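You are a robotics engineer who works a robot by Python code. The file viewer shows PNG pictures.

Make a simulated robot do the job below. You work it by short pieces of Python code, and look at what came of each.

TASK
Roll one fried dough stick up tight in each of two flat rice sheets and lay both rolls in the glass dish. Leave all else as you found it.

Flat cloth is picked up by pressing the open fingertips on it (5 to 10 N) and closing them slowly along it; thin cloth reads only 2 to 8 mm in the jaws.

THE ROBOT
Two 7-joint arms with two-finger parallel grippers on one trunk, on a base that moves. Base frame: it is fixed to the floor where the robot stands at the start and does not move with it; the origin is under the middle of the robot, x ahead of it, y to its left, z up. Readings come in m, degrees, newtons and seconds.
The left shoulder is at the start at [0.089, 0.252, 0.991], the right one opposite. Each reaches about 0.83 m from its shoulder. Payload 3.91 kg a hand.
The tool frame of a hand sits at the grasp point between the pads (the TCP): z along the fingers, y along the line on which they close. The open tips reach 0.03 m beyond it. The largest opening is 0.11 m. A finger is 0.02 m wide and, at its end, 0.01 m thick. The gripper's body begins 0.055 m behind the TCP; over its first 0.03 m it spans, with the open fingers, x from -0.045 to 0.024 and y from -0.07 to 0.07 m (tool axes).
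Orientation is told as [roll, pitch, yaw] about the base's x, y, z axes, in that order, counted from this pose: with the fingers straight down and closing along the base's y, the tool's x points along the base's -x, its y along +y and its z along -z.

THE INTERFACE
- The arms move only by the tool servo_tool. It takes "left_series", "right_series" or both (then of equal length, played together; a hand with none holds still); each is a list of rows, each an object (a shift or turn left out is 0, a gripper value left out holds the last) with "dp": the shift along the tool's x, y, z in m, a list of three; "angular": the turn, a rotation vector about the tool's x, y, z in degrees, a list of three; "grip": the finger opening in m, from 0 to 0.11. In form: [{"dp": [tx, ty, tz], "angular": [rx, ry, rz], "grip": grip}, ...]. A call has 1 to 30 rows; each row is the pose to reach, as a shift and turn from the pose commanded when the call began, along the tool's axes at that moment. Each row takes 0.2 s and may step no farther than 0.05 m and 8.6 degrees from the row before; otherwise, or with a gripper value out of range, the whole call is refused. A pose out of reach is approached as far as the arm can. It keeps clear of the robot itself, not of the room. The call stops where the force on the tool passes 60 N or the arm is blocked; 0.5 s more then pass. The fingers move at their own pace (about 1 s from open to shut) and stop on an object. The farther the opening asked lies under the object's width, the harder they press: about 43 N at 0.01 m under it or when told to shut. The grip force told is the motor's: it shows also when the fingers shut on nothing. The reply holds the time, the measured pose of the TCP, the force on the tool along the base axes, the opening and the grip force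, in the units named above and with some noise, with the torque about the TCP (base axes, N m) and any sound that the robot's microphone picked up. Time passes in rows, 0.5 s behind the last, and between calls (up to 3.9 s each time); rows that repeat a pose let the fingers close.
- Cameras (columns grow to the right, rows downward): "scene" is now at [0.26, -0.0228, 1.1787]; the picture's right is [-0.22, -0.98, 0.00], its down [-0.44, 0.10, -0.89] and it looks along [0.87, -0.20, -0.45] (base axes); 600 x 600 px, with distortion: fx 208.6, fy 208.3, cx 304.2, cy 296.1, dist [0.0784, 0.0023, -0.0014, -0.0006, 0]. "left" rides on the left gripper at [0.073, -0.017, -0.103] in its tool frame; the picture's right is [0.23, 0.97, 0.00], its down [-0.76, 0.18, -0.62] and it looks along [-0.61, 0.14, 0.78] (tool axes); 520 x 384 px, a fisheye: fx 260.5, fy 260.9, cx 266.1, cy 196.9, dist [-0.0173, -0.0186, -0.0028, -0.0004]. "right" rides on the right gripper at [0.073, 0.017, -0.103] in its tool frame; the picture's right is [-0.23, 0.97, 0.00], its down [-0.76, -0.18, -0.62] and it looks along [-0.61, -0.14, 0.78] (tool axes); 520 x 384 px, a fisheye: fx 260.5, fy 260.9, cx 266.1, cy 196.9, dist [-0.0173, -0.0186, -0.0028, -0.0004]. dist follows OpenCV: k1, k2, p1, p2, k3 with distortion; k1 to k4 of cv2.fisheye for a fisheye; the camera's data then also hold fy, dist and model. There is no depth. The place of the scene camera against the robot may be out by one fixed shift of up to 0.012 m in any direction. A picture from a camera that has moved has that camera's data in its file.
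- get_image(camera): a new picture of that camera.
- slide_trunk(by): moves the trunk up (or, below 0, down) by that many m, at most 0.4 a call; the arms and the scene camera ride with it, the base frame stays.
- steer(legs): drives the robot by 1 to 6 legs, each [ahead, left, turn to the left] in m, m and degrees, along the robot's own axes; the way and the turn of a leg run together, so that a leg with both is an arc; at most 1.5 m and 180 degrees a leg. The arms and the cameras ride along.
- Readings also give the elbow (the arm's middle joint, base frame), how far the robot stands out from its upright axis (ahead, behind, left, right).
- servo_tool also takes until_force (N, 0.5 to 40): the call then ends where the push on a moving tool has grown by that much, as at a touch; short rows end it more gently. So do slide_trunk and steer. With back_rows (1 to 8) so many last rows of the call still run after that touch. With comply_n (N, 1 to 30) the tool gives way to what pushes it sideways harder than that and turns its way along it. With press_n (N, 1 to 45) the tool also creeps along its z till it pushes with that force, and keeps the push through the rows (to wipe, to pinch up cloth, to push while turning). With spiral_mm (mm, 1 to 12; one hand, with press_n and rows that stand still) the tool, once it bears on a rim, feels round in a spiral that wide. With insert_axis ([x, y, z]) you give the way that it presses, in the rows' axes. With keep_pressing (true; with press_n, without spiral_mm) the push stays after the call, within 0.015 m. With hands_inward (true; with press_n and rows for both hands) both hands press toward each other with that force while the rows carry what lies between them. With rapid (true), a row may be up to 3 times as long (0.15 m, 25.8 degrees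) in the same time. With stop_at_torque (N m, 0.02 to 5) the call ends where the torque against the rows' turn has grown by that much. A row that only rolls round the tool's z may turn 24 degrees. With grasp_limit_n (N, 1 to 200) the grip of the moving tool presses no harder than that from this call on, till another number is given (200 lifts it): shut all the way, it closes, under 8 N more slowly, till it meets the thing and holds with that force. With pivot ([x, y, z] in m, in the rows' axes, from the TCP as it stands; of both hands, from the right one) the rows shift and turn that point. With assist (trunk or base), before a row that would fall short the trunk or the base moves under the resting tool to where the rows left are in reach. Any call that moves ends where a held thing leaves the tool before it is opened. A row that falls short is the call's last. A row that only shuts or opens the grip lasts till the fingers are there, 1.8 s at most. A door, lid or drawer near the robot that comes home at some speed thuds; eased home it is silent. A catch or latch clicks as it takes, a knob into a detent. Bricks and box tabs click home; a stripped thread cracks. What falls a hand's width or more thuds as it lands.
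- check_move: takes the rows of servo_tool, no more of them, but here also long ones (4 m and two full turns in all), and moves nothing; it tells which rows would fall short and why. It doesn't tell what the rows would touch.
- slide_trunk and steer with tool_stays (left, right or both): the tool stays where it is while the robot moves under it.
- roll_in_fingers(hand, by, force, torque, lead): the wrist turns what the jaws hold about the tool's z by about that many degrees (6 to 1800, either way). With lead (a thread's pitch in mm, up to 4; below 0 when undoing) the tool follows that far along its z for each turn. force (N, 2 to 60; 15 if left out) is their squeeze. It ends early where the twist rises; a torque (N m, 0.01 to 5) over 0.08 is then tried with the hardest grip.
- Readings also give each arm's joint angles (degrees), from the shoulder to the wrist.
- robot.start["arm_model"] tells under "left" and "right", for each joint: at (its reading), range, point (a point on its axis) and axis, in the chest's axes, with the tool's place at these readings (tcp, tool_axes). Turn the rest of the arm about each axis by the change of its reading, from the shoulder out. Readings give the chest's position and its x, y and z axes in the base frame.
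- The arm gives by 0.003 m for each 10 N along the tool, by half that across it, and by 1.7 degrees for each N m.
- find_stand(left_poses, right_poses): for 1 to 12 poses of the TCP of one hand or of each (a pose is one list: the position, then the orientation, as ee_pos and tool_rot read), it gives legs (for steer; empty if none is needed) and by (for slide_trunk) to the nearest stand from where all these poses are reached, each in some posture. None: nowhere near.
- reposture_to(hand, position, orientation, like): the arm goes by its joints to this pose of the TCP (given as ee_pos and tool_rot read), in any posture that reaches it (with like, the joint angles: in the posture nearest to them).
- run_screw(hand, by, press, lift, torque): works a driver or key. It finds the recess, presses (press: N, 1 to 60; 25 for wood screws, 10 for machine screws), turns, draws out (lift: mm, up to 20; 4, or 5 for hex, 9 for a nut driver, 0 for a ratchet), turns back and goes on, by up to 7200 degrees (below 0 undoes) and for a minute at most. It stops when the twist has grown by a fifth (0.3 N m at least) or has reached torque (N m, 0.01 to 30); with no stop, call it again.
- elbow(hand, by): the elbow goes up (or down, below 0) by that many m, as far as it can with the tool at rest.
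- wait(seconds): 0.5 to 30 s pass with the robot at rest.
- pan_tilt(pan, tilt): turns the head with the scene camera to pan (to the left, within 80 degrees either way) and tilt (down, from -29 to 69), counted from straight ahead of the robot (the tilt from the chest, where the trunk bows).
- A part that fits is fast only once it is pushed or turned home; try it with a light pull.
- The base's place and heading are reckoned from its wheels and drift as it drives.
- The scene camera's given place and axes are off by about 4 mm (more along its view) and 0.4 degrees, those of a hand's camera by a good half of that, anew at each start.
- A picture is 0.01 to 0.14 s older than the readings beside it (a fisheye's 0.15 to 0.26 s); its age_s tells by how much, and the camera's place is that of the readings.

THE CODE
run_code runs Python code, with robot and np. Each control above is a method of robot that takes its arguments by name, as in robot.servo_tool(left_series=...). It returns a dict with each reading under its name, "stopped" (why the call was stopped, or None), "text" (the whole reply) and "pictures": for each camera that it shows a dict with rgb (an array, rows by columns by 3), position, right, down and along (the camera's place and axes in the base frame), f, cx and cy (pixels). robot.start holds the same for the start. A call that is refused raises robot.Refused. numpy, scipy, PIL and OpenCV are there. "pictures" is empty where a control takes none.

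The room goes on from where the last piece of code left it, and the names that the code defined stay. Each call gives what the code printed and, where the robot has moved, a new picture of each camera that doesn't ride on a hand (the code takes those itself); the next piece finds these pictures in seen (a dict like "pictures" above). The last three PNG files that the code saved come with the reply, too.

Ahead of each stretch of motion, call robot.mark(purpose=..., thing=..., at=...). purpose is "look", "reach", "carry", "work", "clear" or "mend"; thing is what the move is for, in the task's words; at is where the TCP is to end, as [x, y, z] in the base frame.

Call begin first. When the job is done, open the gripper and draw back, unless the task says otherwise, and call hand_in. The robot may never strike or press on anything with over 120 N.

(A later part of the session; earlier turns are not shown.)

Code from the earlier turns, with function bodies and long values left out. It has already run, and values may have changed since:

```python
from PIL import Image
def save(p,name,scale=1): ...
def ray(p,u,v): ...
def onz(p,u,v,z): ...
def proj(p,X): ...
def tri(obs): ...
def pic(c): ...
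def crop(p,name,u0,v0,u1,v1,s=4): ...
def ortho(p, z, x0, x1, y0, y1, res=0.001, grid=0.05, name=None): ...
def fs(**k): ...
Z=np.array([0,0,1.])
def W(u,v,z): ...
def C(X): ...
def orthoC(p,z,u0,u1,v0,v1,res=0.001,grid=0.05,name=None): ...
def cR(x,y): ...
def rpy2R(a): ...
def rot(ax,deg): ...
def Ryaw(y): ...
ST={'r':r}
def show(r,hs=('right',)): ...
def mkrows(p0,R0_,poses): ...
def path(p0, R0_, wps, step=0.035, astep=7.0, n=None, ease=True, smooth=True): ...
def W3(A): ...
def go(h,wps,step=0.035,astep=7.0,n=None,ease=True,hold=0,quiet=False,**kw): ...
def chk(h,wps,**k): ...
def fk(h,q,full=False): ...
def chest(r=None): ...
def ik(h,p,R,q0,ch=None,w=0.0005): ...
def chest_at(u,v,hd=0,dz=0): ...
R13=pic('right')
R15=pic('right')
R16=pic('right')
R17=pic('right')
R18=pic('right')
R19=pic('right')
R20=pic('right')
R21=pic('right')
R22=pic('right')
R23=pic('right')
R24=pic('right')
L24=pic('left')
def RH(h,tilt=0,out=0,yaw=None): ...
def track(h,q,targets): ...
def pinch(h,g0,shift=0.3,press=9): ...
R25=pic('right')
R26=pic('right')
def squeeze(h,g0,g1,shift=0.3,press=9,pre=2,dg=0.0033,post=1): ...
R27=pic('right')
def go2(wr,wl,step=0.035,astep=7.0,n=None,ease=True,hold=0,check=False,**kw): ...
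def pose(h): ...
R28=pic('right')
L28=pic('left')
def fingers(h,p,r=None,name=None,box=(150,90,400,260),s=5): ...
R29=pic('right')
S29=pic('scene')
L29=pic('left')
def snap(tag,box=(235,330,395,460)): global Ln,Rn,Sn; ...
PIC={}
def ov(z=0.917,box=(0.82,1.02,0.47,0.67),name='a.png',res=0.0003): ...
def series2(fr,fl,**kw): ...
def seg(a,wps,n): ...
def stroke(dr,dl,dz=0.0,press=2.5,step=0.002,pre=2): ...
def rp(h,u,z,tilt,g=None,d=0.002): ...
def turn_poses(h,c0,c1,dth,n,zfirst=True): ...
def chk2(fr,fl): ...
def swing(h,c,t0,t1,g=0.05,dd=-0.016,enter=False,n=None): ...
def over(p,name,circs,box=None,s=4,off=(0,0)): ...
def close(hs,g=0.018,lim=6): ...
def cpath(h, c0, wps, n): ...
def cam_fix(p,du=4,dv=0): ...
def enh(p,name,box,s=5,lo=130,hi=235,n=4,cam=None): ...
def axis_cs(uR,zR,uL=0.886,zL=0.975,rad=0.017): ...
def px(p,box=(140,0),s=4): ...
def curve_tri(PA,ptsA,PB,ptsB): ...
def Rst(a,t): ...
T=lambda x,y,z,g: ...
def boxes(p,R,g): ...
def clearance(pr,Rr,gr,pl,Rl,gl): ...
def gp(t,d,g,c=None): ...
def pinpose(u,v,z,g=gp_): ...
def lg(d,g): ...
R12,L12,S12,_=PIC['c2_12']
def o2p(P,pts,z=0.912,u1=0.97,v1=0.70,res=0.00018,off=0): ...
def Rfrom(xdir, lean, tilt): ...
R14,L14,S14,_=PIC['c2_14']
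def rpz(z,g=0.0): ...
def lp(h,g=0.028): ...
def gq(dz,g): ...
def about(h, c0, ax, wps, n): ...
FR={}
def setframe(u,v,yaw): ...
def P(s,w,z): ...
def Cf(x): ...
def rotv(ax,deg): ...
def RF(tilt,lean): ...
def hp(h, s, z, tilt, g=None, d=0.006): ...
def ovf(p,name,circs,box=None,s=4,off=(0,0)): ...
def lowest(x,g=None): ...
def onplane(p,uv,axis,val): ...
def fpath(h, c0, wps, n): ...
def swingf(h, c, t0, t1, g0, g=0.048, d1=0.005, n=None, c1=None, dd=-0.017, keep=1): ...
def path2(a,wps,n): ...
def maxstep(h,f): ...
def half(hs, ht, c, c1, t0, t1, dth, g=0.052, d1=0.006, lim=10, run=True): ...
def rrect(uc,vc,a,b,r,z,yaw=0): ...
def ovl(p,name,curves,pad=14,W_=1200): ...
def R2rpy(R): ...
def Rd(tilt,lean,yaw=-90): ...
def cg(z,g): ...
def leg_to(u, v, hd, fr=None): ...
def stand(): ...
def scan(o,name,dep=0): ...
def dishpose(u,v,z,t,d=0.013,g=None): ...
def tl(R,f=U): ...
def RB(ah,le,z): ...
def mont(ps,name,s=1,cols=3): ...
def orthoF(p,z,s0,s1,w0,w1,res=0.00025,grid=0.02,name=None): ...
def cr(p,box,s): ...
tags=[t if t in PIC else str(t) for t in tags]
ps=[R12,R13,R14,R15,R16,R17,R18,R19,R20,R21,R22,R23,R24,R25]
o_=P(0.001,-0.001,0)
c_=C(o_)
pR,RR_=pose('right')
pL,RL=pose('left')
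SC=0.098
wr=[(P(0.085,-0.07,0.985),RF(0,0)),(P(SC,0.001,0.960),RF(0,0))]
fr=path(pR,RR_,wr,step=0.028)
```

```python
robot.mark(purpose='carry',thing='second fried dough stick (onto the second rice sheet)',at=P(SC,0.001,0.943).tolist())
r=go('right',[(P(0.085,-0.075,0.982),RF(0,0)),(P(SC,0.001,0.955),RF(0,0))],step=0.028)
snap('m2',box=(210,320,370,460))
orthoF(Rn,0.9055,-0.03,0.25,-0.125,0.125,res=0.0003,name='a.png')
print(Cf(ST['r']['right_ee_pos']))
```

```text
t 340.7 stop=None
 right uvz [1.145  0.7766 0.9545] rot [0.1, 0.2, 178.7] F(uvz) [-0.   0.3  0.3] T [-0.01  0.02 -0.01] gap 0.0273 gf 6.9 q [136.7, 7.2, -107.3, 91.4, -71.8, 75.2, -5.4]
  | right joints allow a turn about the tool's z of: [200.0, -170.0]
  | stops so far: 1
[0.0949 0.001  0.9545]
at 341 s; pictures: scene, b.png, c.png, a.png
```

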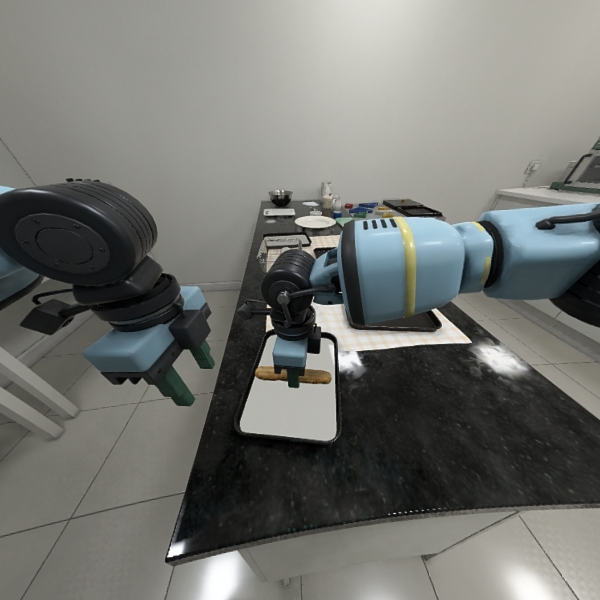

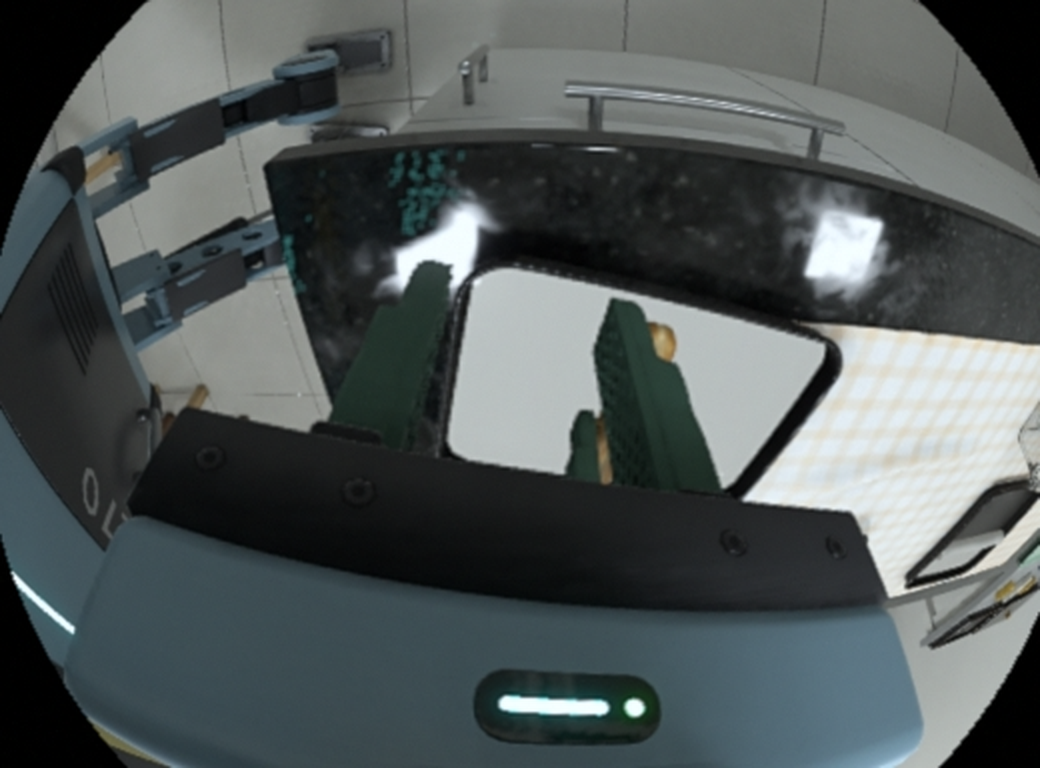

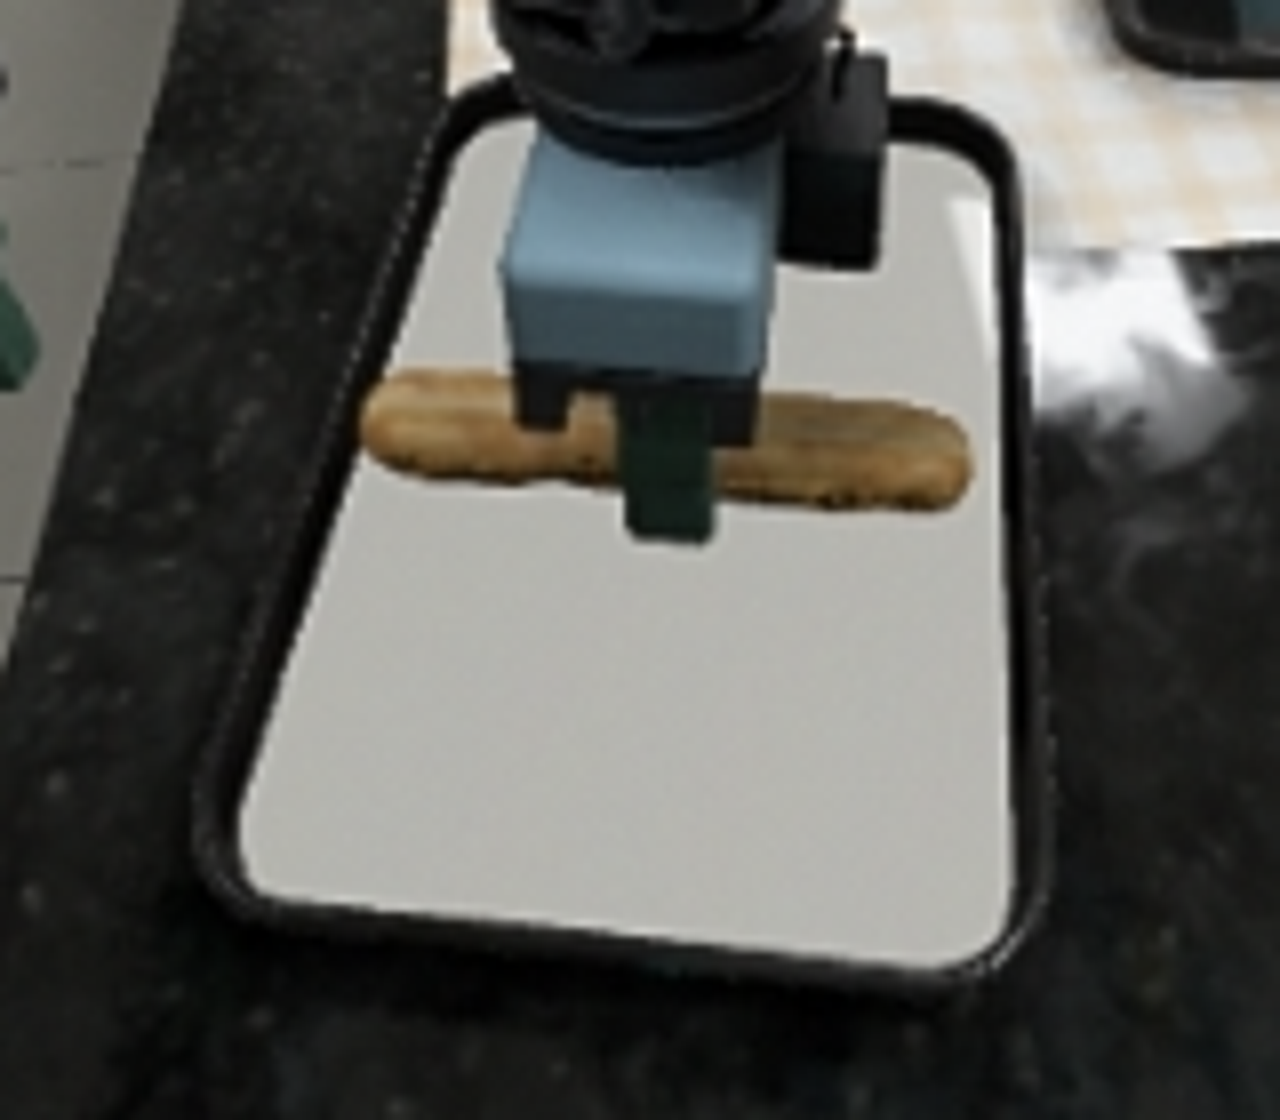

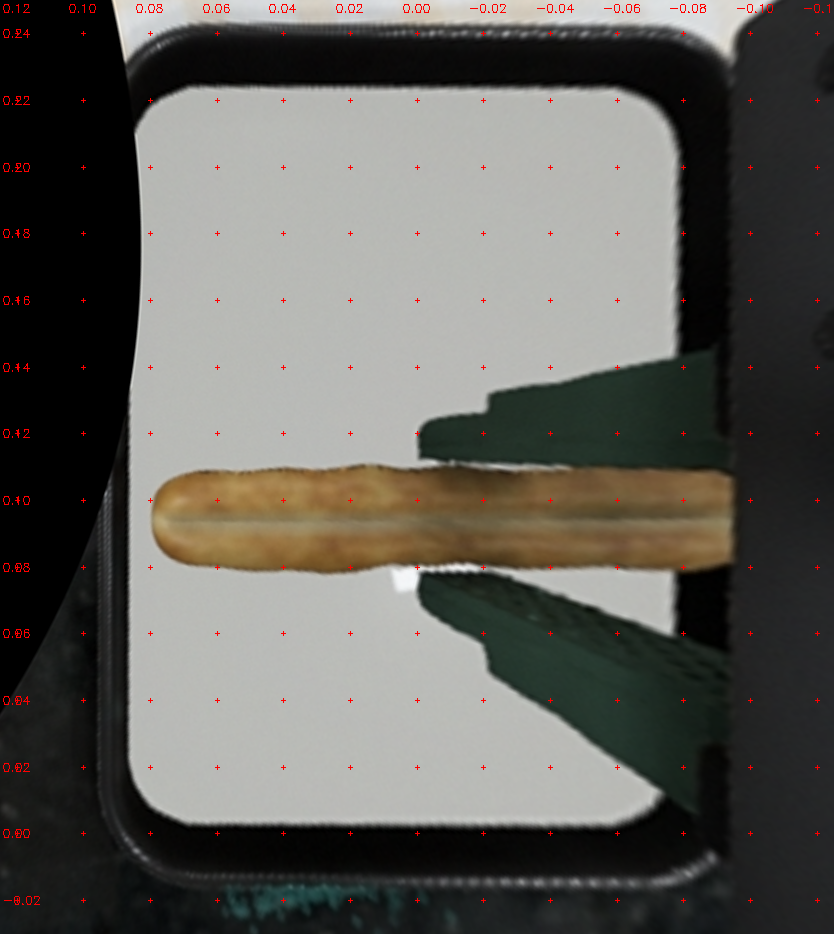

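```python
c_=C(P(0.0005,0.002,0));setframe(c_[0],c_[1],-103.3)
r=go('right',[(P(0.0965,0.0,0.9415),RF(0,0))],n=3,until_force=2.5,ease=False)
print(Cf(r['right_ee_pos']))
PW={'right':(-0.060,7),'left':(0.060,-7)}
def pp(h,s,z,tilt=0,g=None,w=None,lean=None):
    w0,l0=PW[h];R=RF(tilt,l0 if lean is None else lean);return (P(s,w0 if w is None else w,z)-0.03*R[:,2],R,g)
SPAN=0.041;SP=0.0125+SPAN/2
pR,RR_=pose('right');pL,RL=pose('left')
fr=[(pR,RR_,SPAN),(pR+Z*0.001,RR_,SPAN)]
fr+=path(fr[-1][0],RR_,[(pR+Z*0.026,RR_,SPAN),pp('right',0.075,0.948,w=-0.03,lean=4,g=SPAN),pp('right',SP,0.922,g=SPAN)],n=11,step=0.02)
fl=[(pL,RL,SPAN)]*4+path(pL,RL,[pp('left',SP,0.965,w=0.10,g=SPAN),pp('left',SP,0.922,g=SPAN)],n=9)
print([clearance(a[0],a[1],SPAN,b[0],b[1],SPAN)[0] for a,b in zip(fr,fl)]);print(maxstep('right',fr),maxstep('left',fl));chk2(fr,fl)
```

```text
t 341.7 stop=None
 right uvz [1.1449 0.7733 0.9418] rot [0.2, 0.2, 179.2] F(uvz) [ 0.   0.1 -0.3] T [-0.   -0.01 -0.01] gap 0.0273 gf 7.6 q [135.4, 6.9, -108.0, 91.0, -72.8, 74.3, -5.9]
  | right joints allow a turn about the tool's z of: [200.0, -160.0]
  | stops so far: 1
[ 9.770e-02 -3.000e-04  9.418e-01]
[np.float64(0.0321), np.float64(0.0311), np.float64(0.0222), np.float64(0.0139), np.float64(0.0045), np.float64(0.0), np.float64(0.0101), np.float64(0.0176), np.float64(0.0192), np.float64(0.0182), np.float64(0.016), np.float64(0.0135), np.float64(0.011)]
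[0.018 1.376] [0.017 0.481]
every row is in reach
at 342 s; pictures: scene
```

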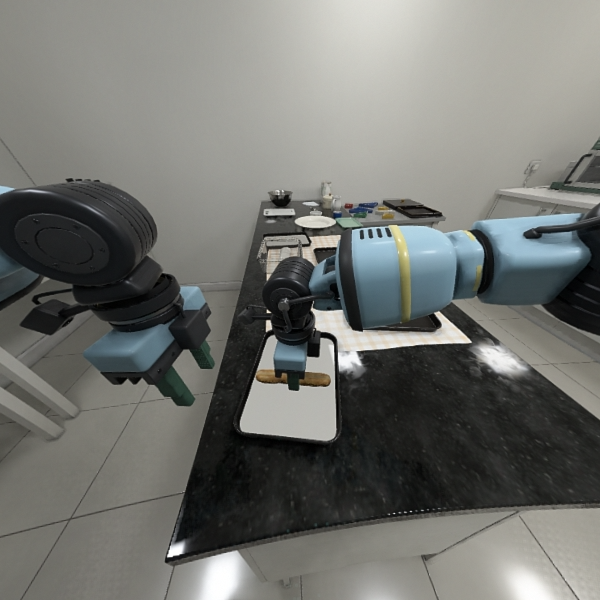

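```python
pR,RR_=pose('right');pL,RL=pose('left')
fr=[(pR,RR_,SPAN),(pR+Z*0.001,RR_,SPAN)]
fr+=path(fr[-1][0],RR_,[pp('right',0.0977,0.938,w=-0.022,lean=3,g=SPAN),pp('right',0.068,0.944,w=-0.05,lean=7,g=SPAN),pp('right',SP,0.920,g=SPAN)],n=11,step=0.02)
fl=[(pL,RL,SPAN)]*5+path(pL,RL,[pp('left',SP-0.004,0.96,w=0.10,g=SPAN),pp('left',SP,0.920,g=SPAN)],n=8)
print([float(clearance(a[0],a[1],SPAN,b[0],b[1],SPAN)[0]) for a,b in zip(fr,fl)]);print(maxstep('right',fr),maxstep('left',fl));chk2(fr,fl)
print([Cf(x[0]+0.03*x[1][:,2]).tolist() for x in fr])
if min(clearance(a[0],a[1],SPAN,b[0],b[1],SPAN)[0] for a,b in zip(fr,fl))>0.008:
    robot.mark(purpose='reach',thing='near edge of the second rice sheet',at=fr[-1][0].tolist())
    r=series2(fr,fl)
    snap('m3',box=(210,330,370,470))
    orthoF(Rn,0.9055,-0.03,0.15,-0.125,0.125,res=0.00025,name='a.png');orthoF(Ln,0.9055,-0.03,0.15,-0.125,0.125,res=0.00025,name='b.png')
    for h in ('right','left'): p_,R_=pose(h);print(h,Cf(p_+0.03*R_[:,2]),tl(R_,FR['f']))
```

```text
[0.0321, 0.0311, 0.0245, 0.0205, 0.0235, 0.0278, 0.0352, 0.0412, 0.0403, 0.0329, 0.0246, 0.0173, 0.011]
[0.017 1.382] [0.019 0.539]
every row is in reach
[[0.0978, -0.0002, 0.9118], [0.0978, -0.0002, 0.9128], [0.0986, -0.005, 0.92], [0.0989, -0.0105, 0.9276], [0.0985, -0.0171, 0.9348], [0.0967, -0.0249, 0.939], [0.0887, -0.0358, 0.9418], [0.076, -0.0463, 0.9436], [0.0641, -0.0513, 0.9436], [0.0541, -0.0544, 0.9393], [0.0458, -0.0567, 0.9329], [0.0389, -0.0585, 0.9264], [0.033, -0.06, 0.92]]
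t 345.2 stop=None
 right uvz [1.0982 0.8514 0.9533] rot [-0.1, 6.9, 178.6] F(uvz) [-0.5  0.8  0. ] T [ 0.01  0.04 -0.02] gap 0.0415 gf 0.0 q [139.4, 22.2, -107.4, 116.1, -76.6, 66.9, 4.6]
 left uvz [1.2211 0.82   0.951 ] rot [-0.1, -6.9, 179.0] F(uvz) [-0.2  0.   0.5] T [-0.03 -0.    0.04] gap 0.0419 gf 0.2 q [133.1, 34.0, -101.9, 118.5, 100.6, -74.4, -13.0]
  | left joints allow a turn about the tool's z of: [160.0, -210.0]
  | right joints allow a turn about the tool's z of: [190.0, -170.0]
  | stops so far: 1
right [ 0.0323 -0.06    0.9235] (0, 7, 0)
left [0.0347 0.0595 0.9212] (0, -7, 0)
at 345 s; pictures: scene, c.png, a.png, b.png
```

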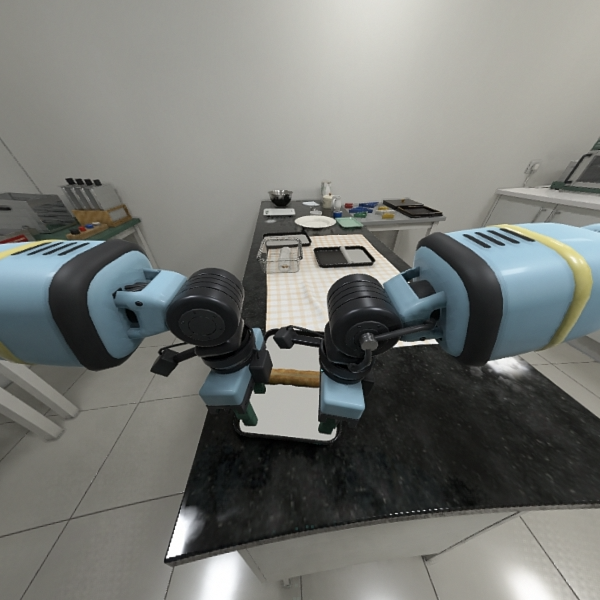

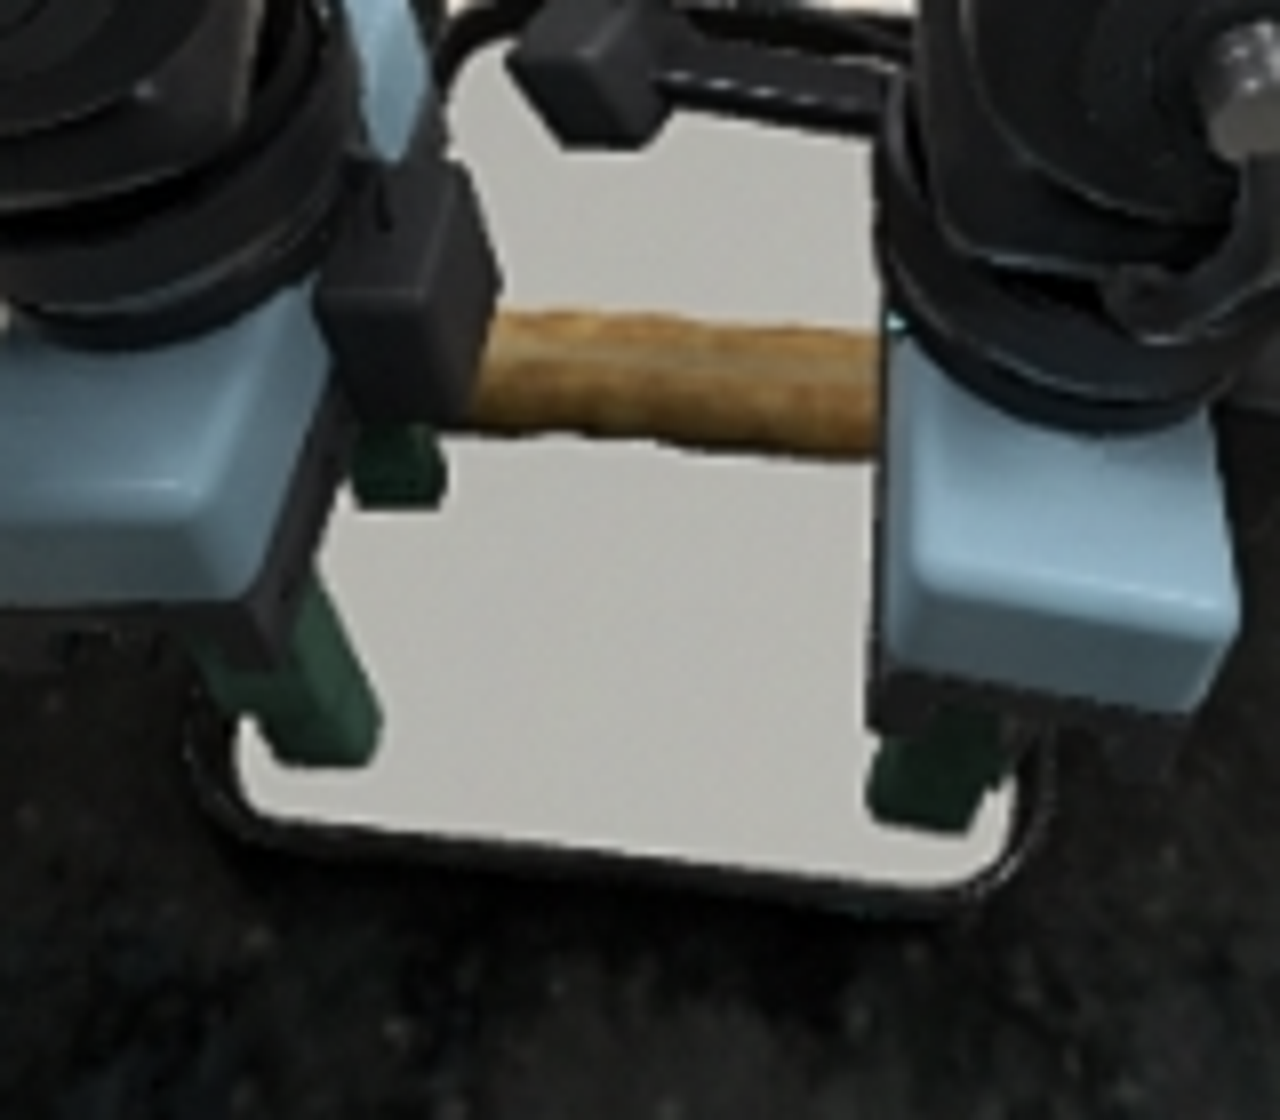

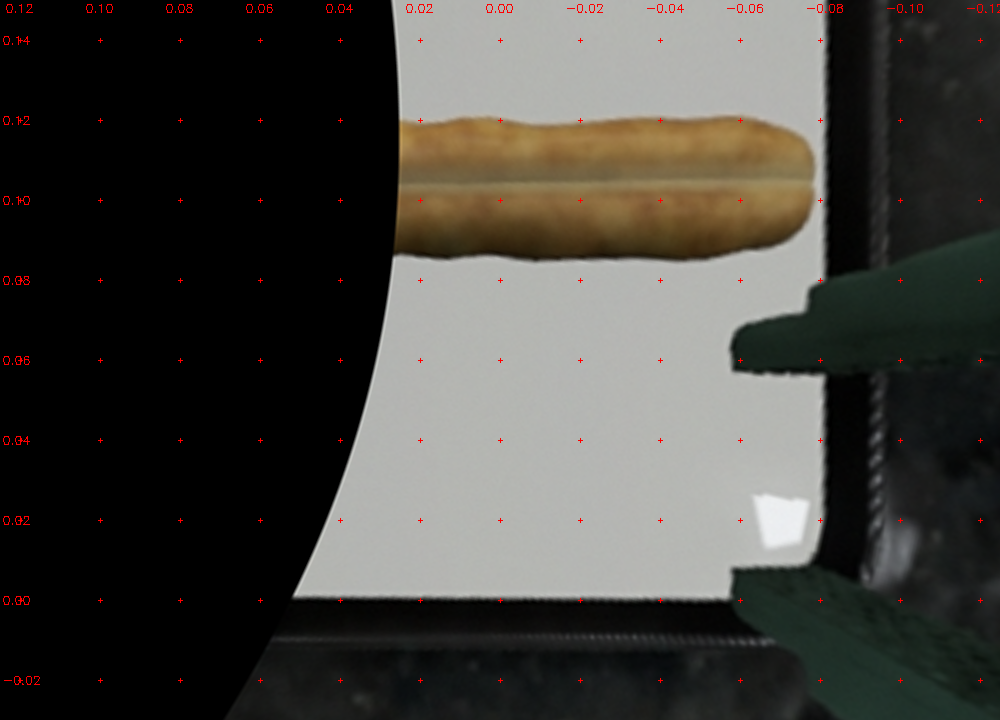

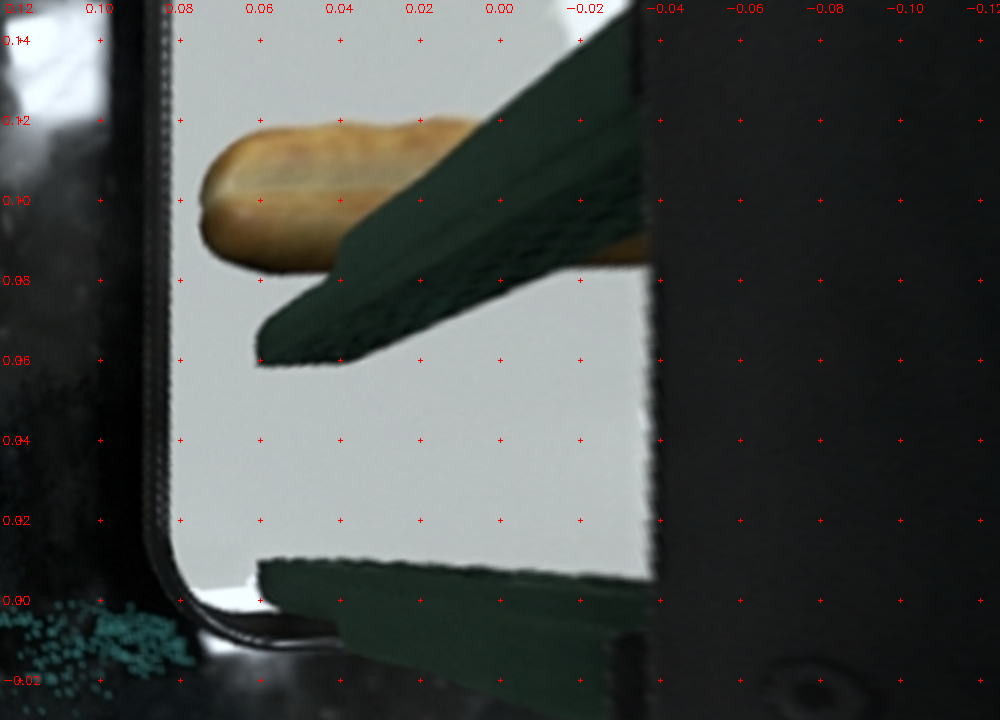

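```python
SP=0.0318
f={}
for h in ('right','left'):
    p0,R0_=pose(h);t_=pp(h,SP,0.9105,g=SPAN)
    f[h]=path(p0,R0_,[t_],n=3,ease=False)+[t_]*4
robot.mark(purpose='reach',thing='near edge of the second rice sheet',at=pp('right',SP,0.906)[0].tolist())
r=series2(f['right'],f['left'],press_n=9,grasp_limit_n=12)
def rep():
    r=ST['r']
    for h in ('right','left'):
        R_=rpy2R(r[h+'_tool_rot']);p_=np.array(r[h+'_ee_pos']);F=np.array(r[h+'_wrist_force']);T=np.array(r[h+'_ft_torque'])
        B=np.stack([FR['f'],FR['a'],Z])
        print(h,'tip',Cf(p_+0.03*R_[:,2]),tl(R_,FR['f']),'F',np.round(B@F,1),'T',np.round(B@T,2),'gap',r[h+'_finger_gap'],'gf',r[h+'_grip_force'])
rep()
snap('m4',box=(210,330,370,470))
```

```text
t 346.7 stop=None
 right uvz [1.0997 0.8501 0.9348] rot [0.4, 6.9, 179.2] F(uvz) [-0.7  0.1  9.4] T [-0.08  0.09  0.01] gap 0.0415 gf 0.1 q [137.6, 21.6, -108.5, 116.1, -79.4, 65.6, 5.2]
 left uvz [1.2217 0.8232 0.9343] rot [0.4, -7.0, 179.0] F(uvz) [ 0.2 -0.5  8.7] T [-0.08 -0.03 -0.02] gap 0.041 gf 0.1 q [131.4, 34.0, -102.8, 119.6, 97.6, -73.1, -11.7]
  | left joints allow a turn about the tool's z of: [160.0, -210.0]
  | right joints allow a turn about the tool's z of: [200.0, -170.0]
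  | stops so far: 1
right tip [ 0.0335 -0.0583  0.905 ] (0, 7, 0) F [ 0.1 -0.7  9.4] T [-0.07 -0.1   0.01] gap 0.0415 gf 0.1
left tip [0.0316 0.0593 0.9045] (0, -7, 0) F [0.4 0.3 8.7] T [ 0.05 -0.07 -0.02] gap 0.041 gf 0.1
at 347 s; pictures: scene, a.png, b.png, c.png
```

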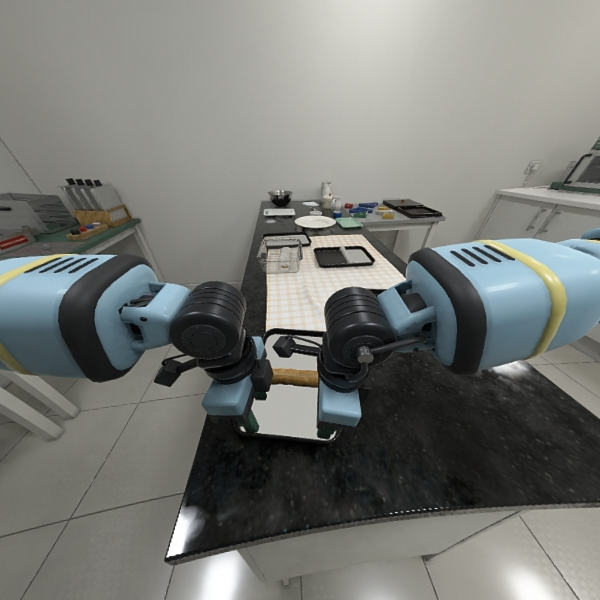

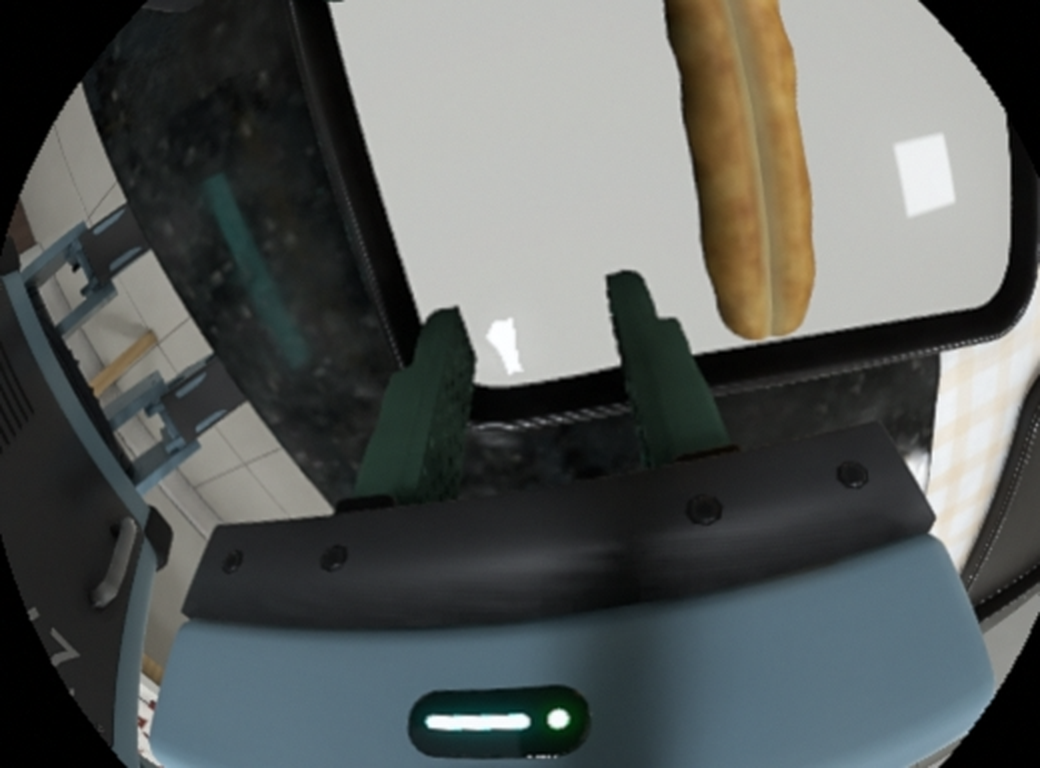

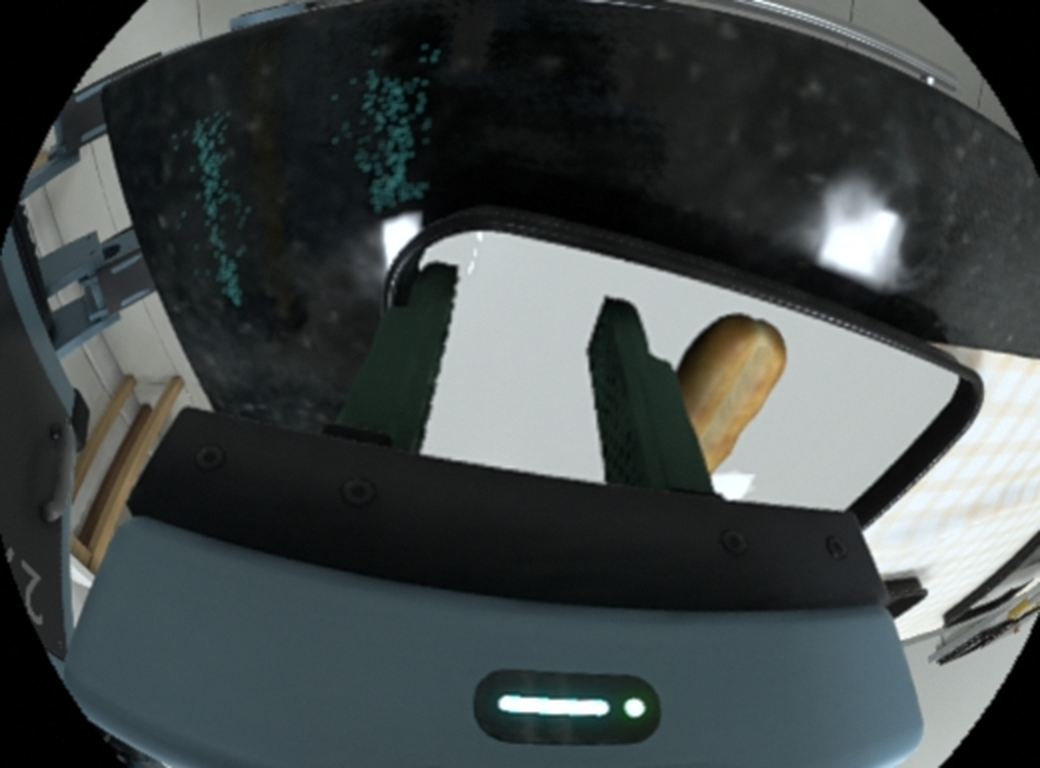

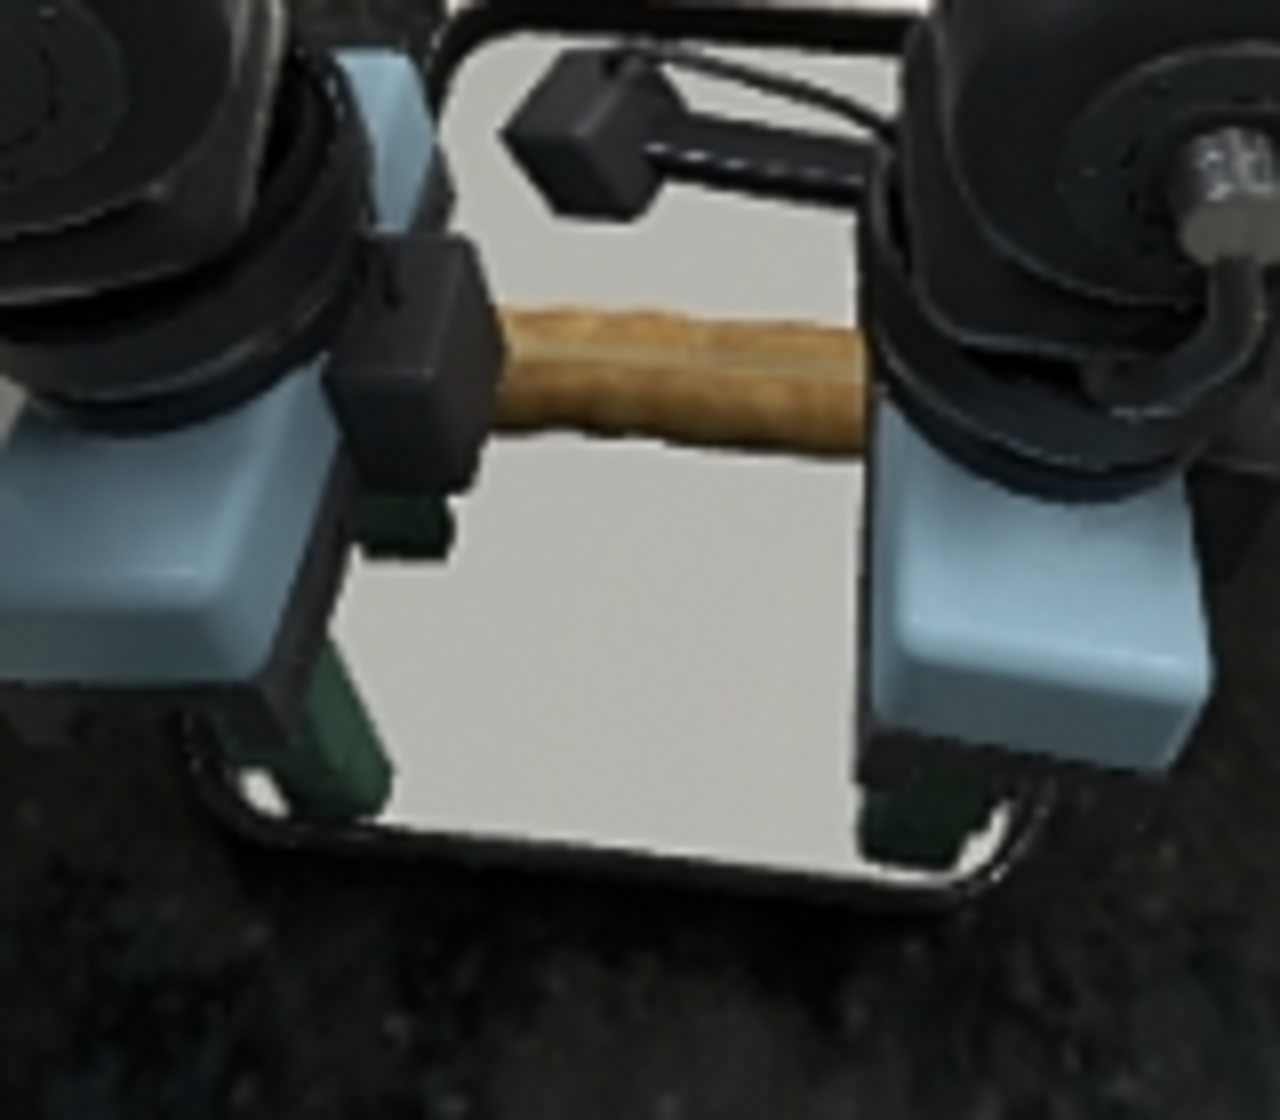

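```python
def squeeze2(g0,g1,shift=0.2,press=9,pre=2,dg=0.0033,post=0,dt=(0,0),hs=('right','left'),**kw):
    f={'right':None,'left':None}
    n=max(1,int(np.floor((g0-g1)/dg)));gs=[g0]*pre+list(np.linspace(g0,g1,n+1)[1:])+[g1]*post
    for h,d_ in zip(('right','left'),dt):
        if h not in hs: continue
        p0,R0_=pose(h);R1=rotv(FR['a'],d_)@R0_;p1=p0+0.03*(R0_[:,2]-R1[:,2])
        f[h]=[(p1+FR['f']*(g0-g)/2*shift,R1,max(g,0)) for g in gs]
    ser={h+'_series':mkrows(*pose(h),v) for h,v in f.items() if v}
    r=robot.servo_tool(**ser,press_n=press,**kw);ST['r']=r;print(r['time'],r['stopped']);rep()
robot.mark(purpose='work',thing='near edge of the second rice sheet (pinch it up)',at=pose('right')[0].tolist())
squeeze2(SPAN,0.017,dt=(-0.4,-0.3))
snap('m5',box=(210,330,370,470))
```

```text
350.5 None
right tip [ 0.0353 -0.0584  0.9054] (-1, 7, 0) F [-0.3 -1.4  9.2] T [-0.08  0.08  0.02] gap 0.0172 gf 1.2
left tip [0.0337 0.0575 0.9063] (-1, -7, 0) F [ 0.2 -1.3  9.5] T [0.03 0.04 0.04] gap 0.0154 gf 1.3
at 351 s; pictures: scene, a.png, b.png, c.png
```

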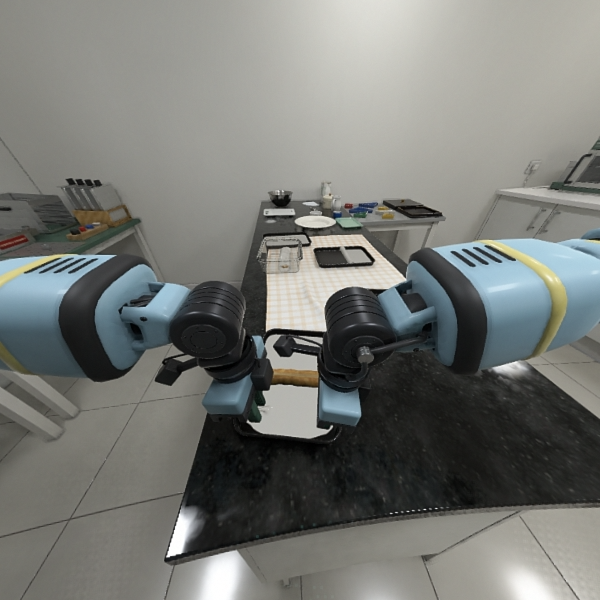

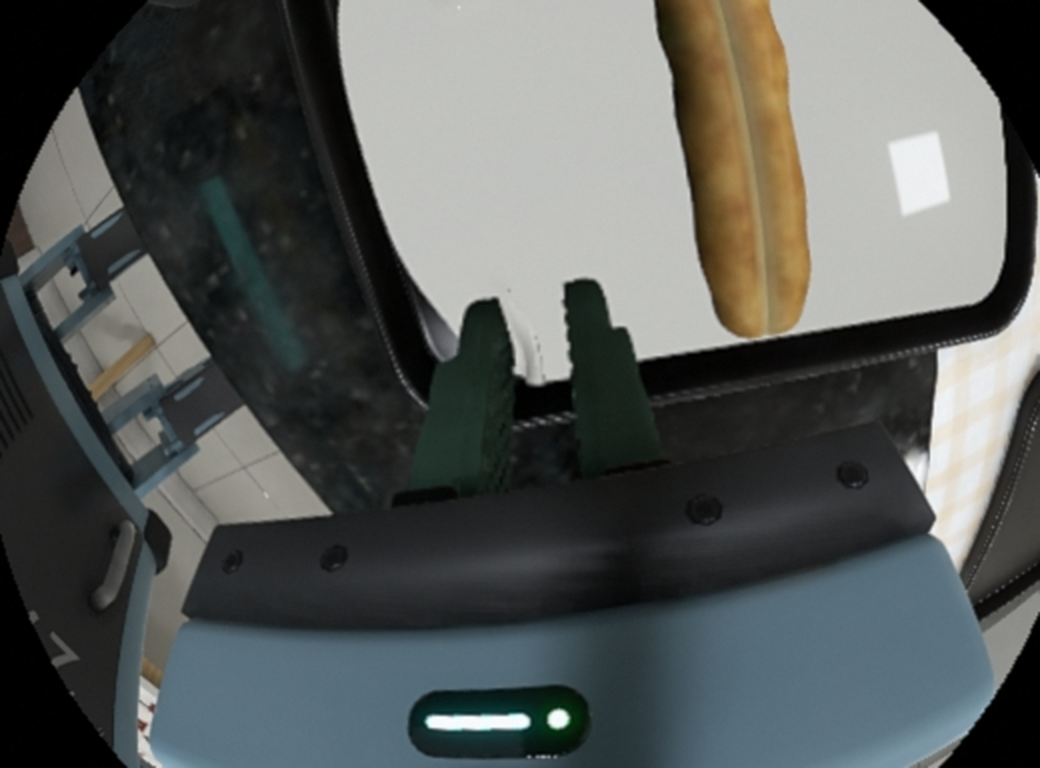

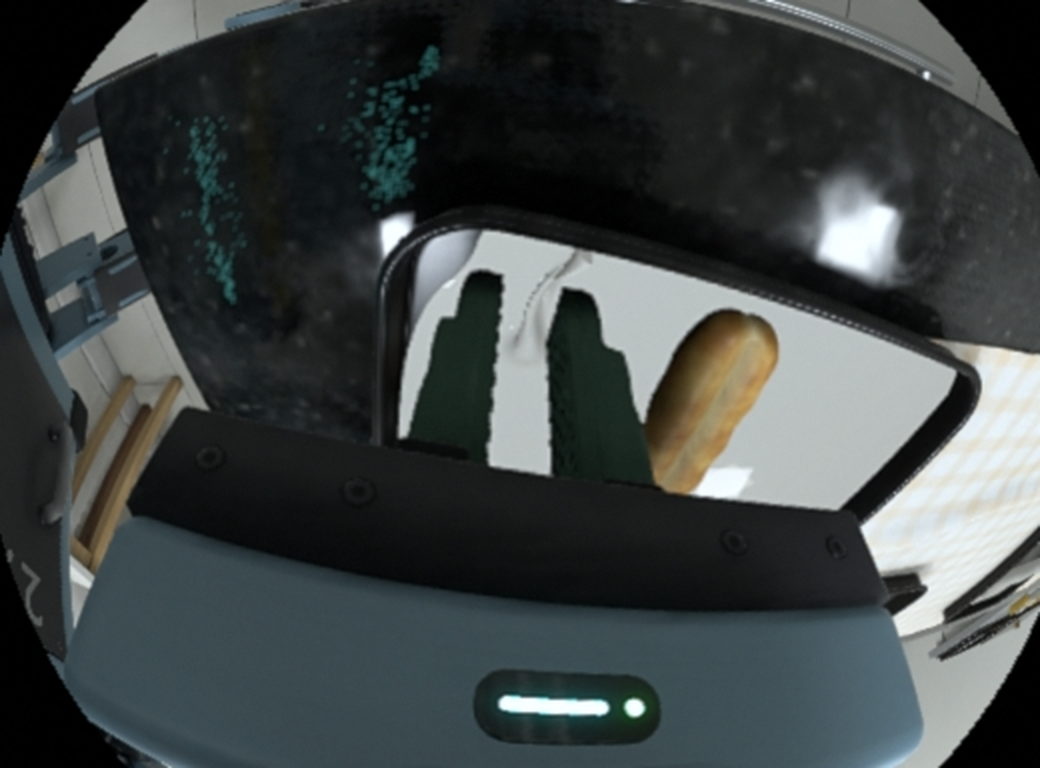

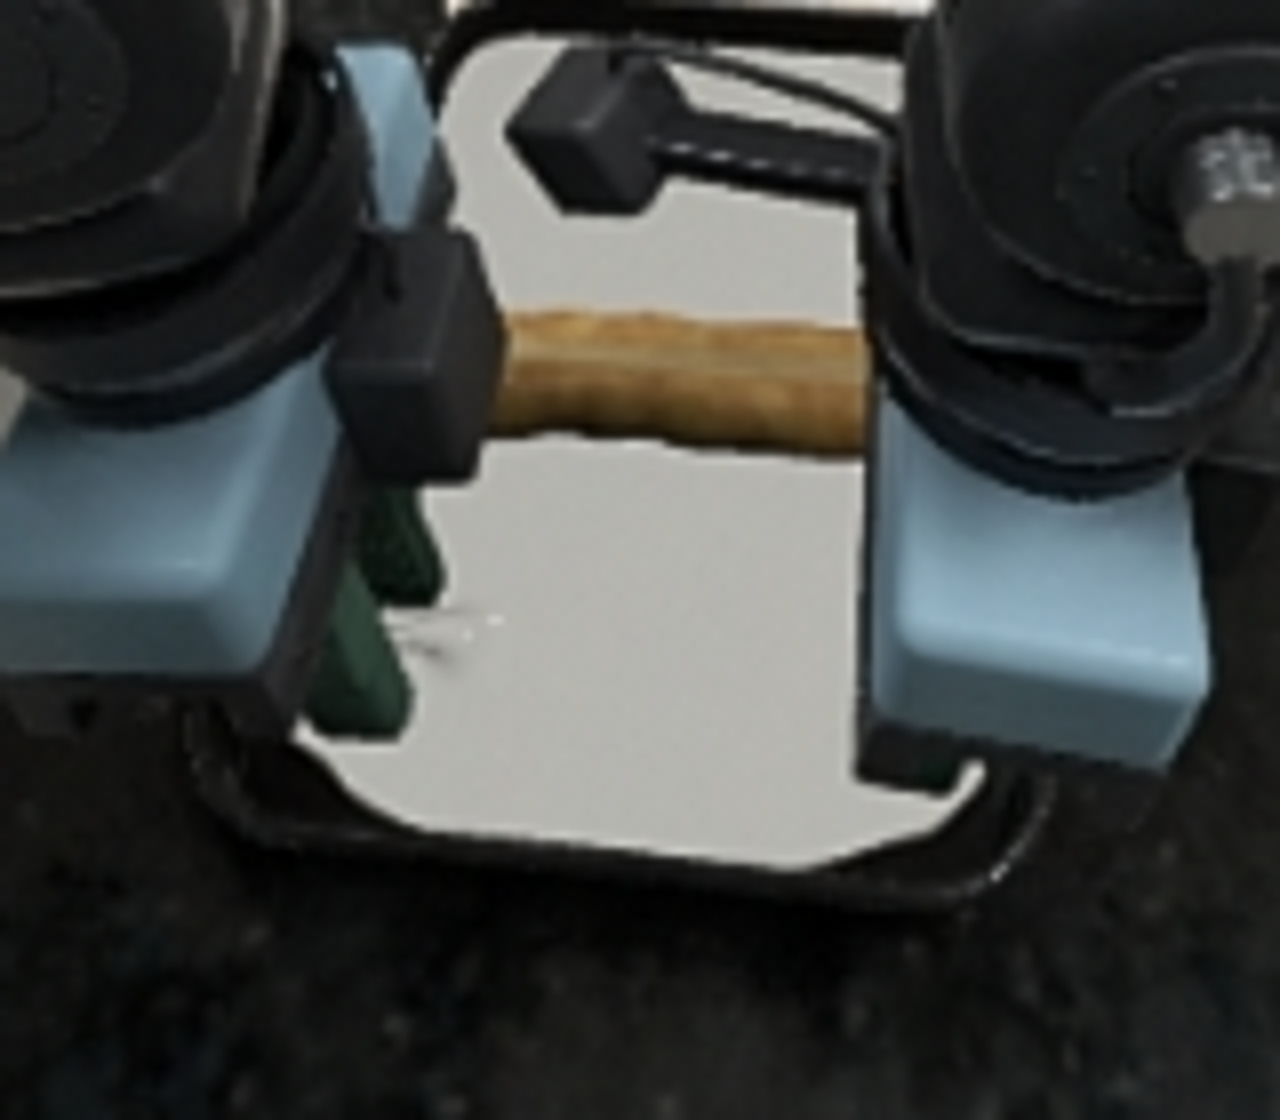

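```python
squeeze2(0.0165,0.0,dt=(0.4,0.2),pre=0,post=2,shift=0.3)
snap('m6',box=(210,330,370,470))
```

```text
353.0 None
right tip [ 0.0376 -0.0568  0.9054] (0, 7, 0) F [-1.   0.2  7.7] T [0.02 0.   0.03] gap 0.005 gf 15.4
left tip [0.0366 0.0579 0.9055] (0, -7, 0) F [ 0.3 -1.3  8.1] T [ 0.04 -0.03 -0.03] gap 0.0035 gf 17.3
at 353 s; pictures: scene, a.png, b.png, c.png
```

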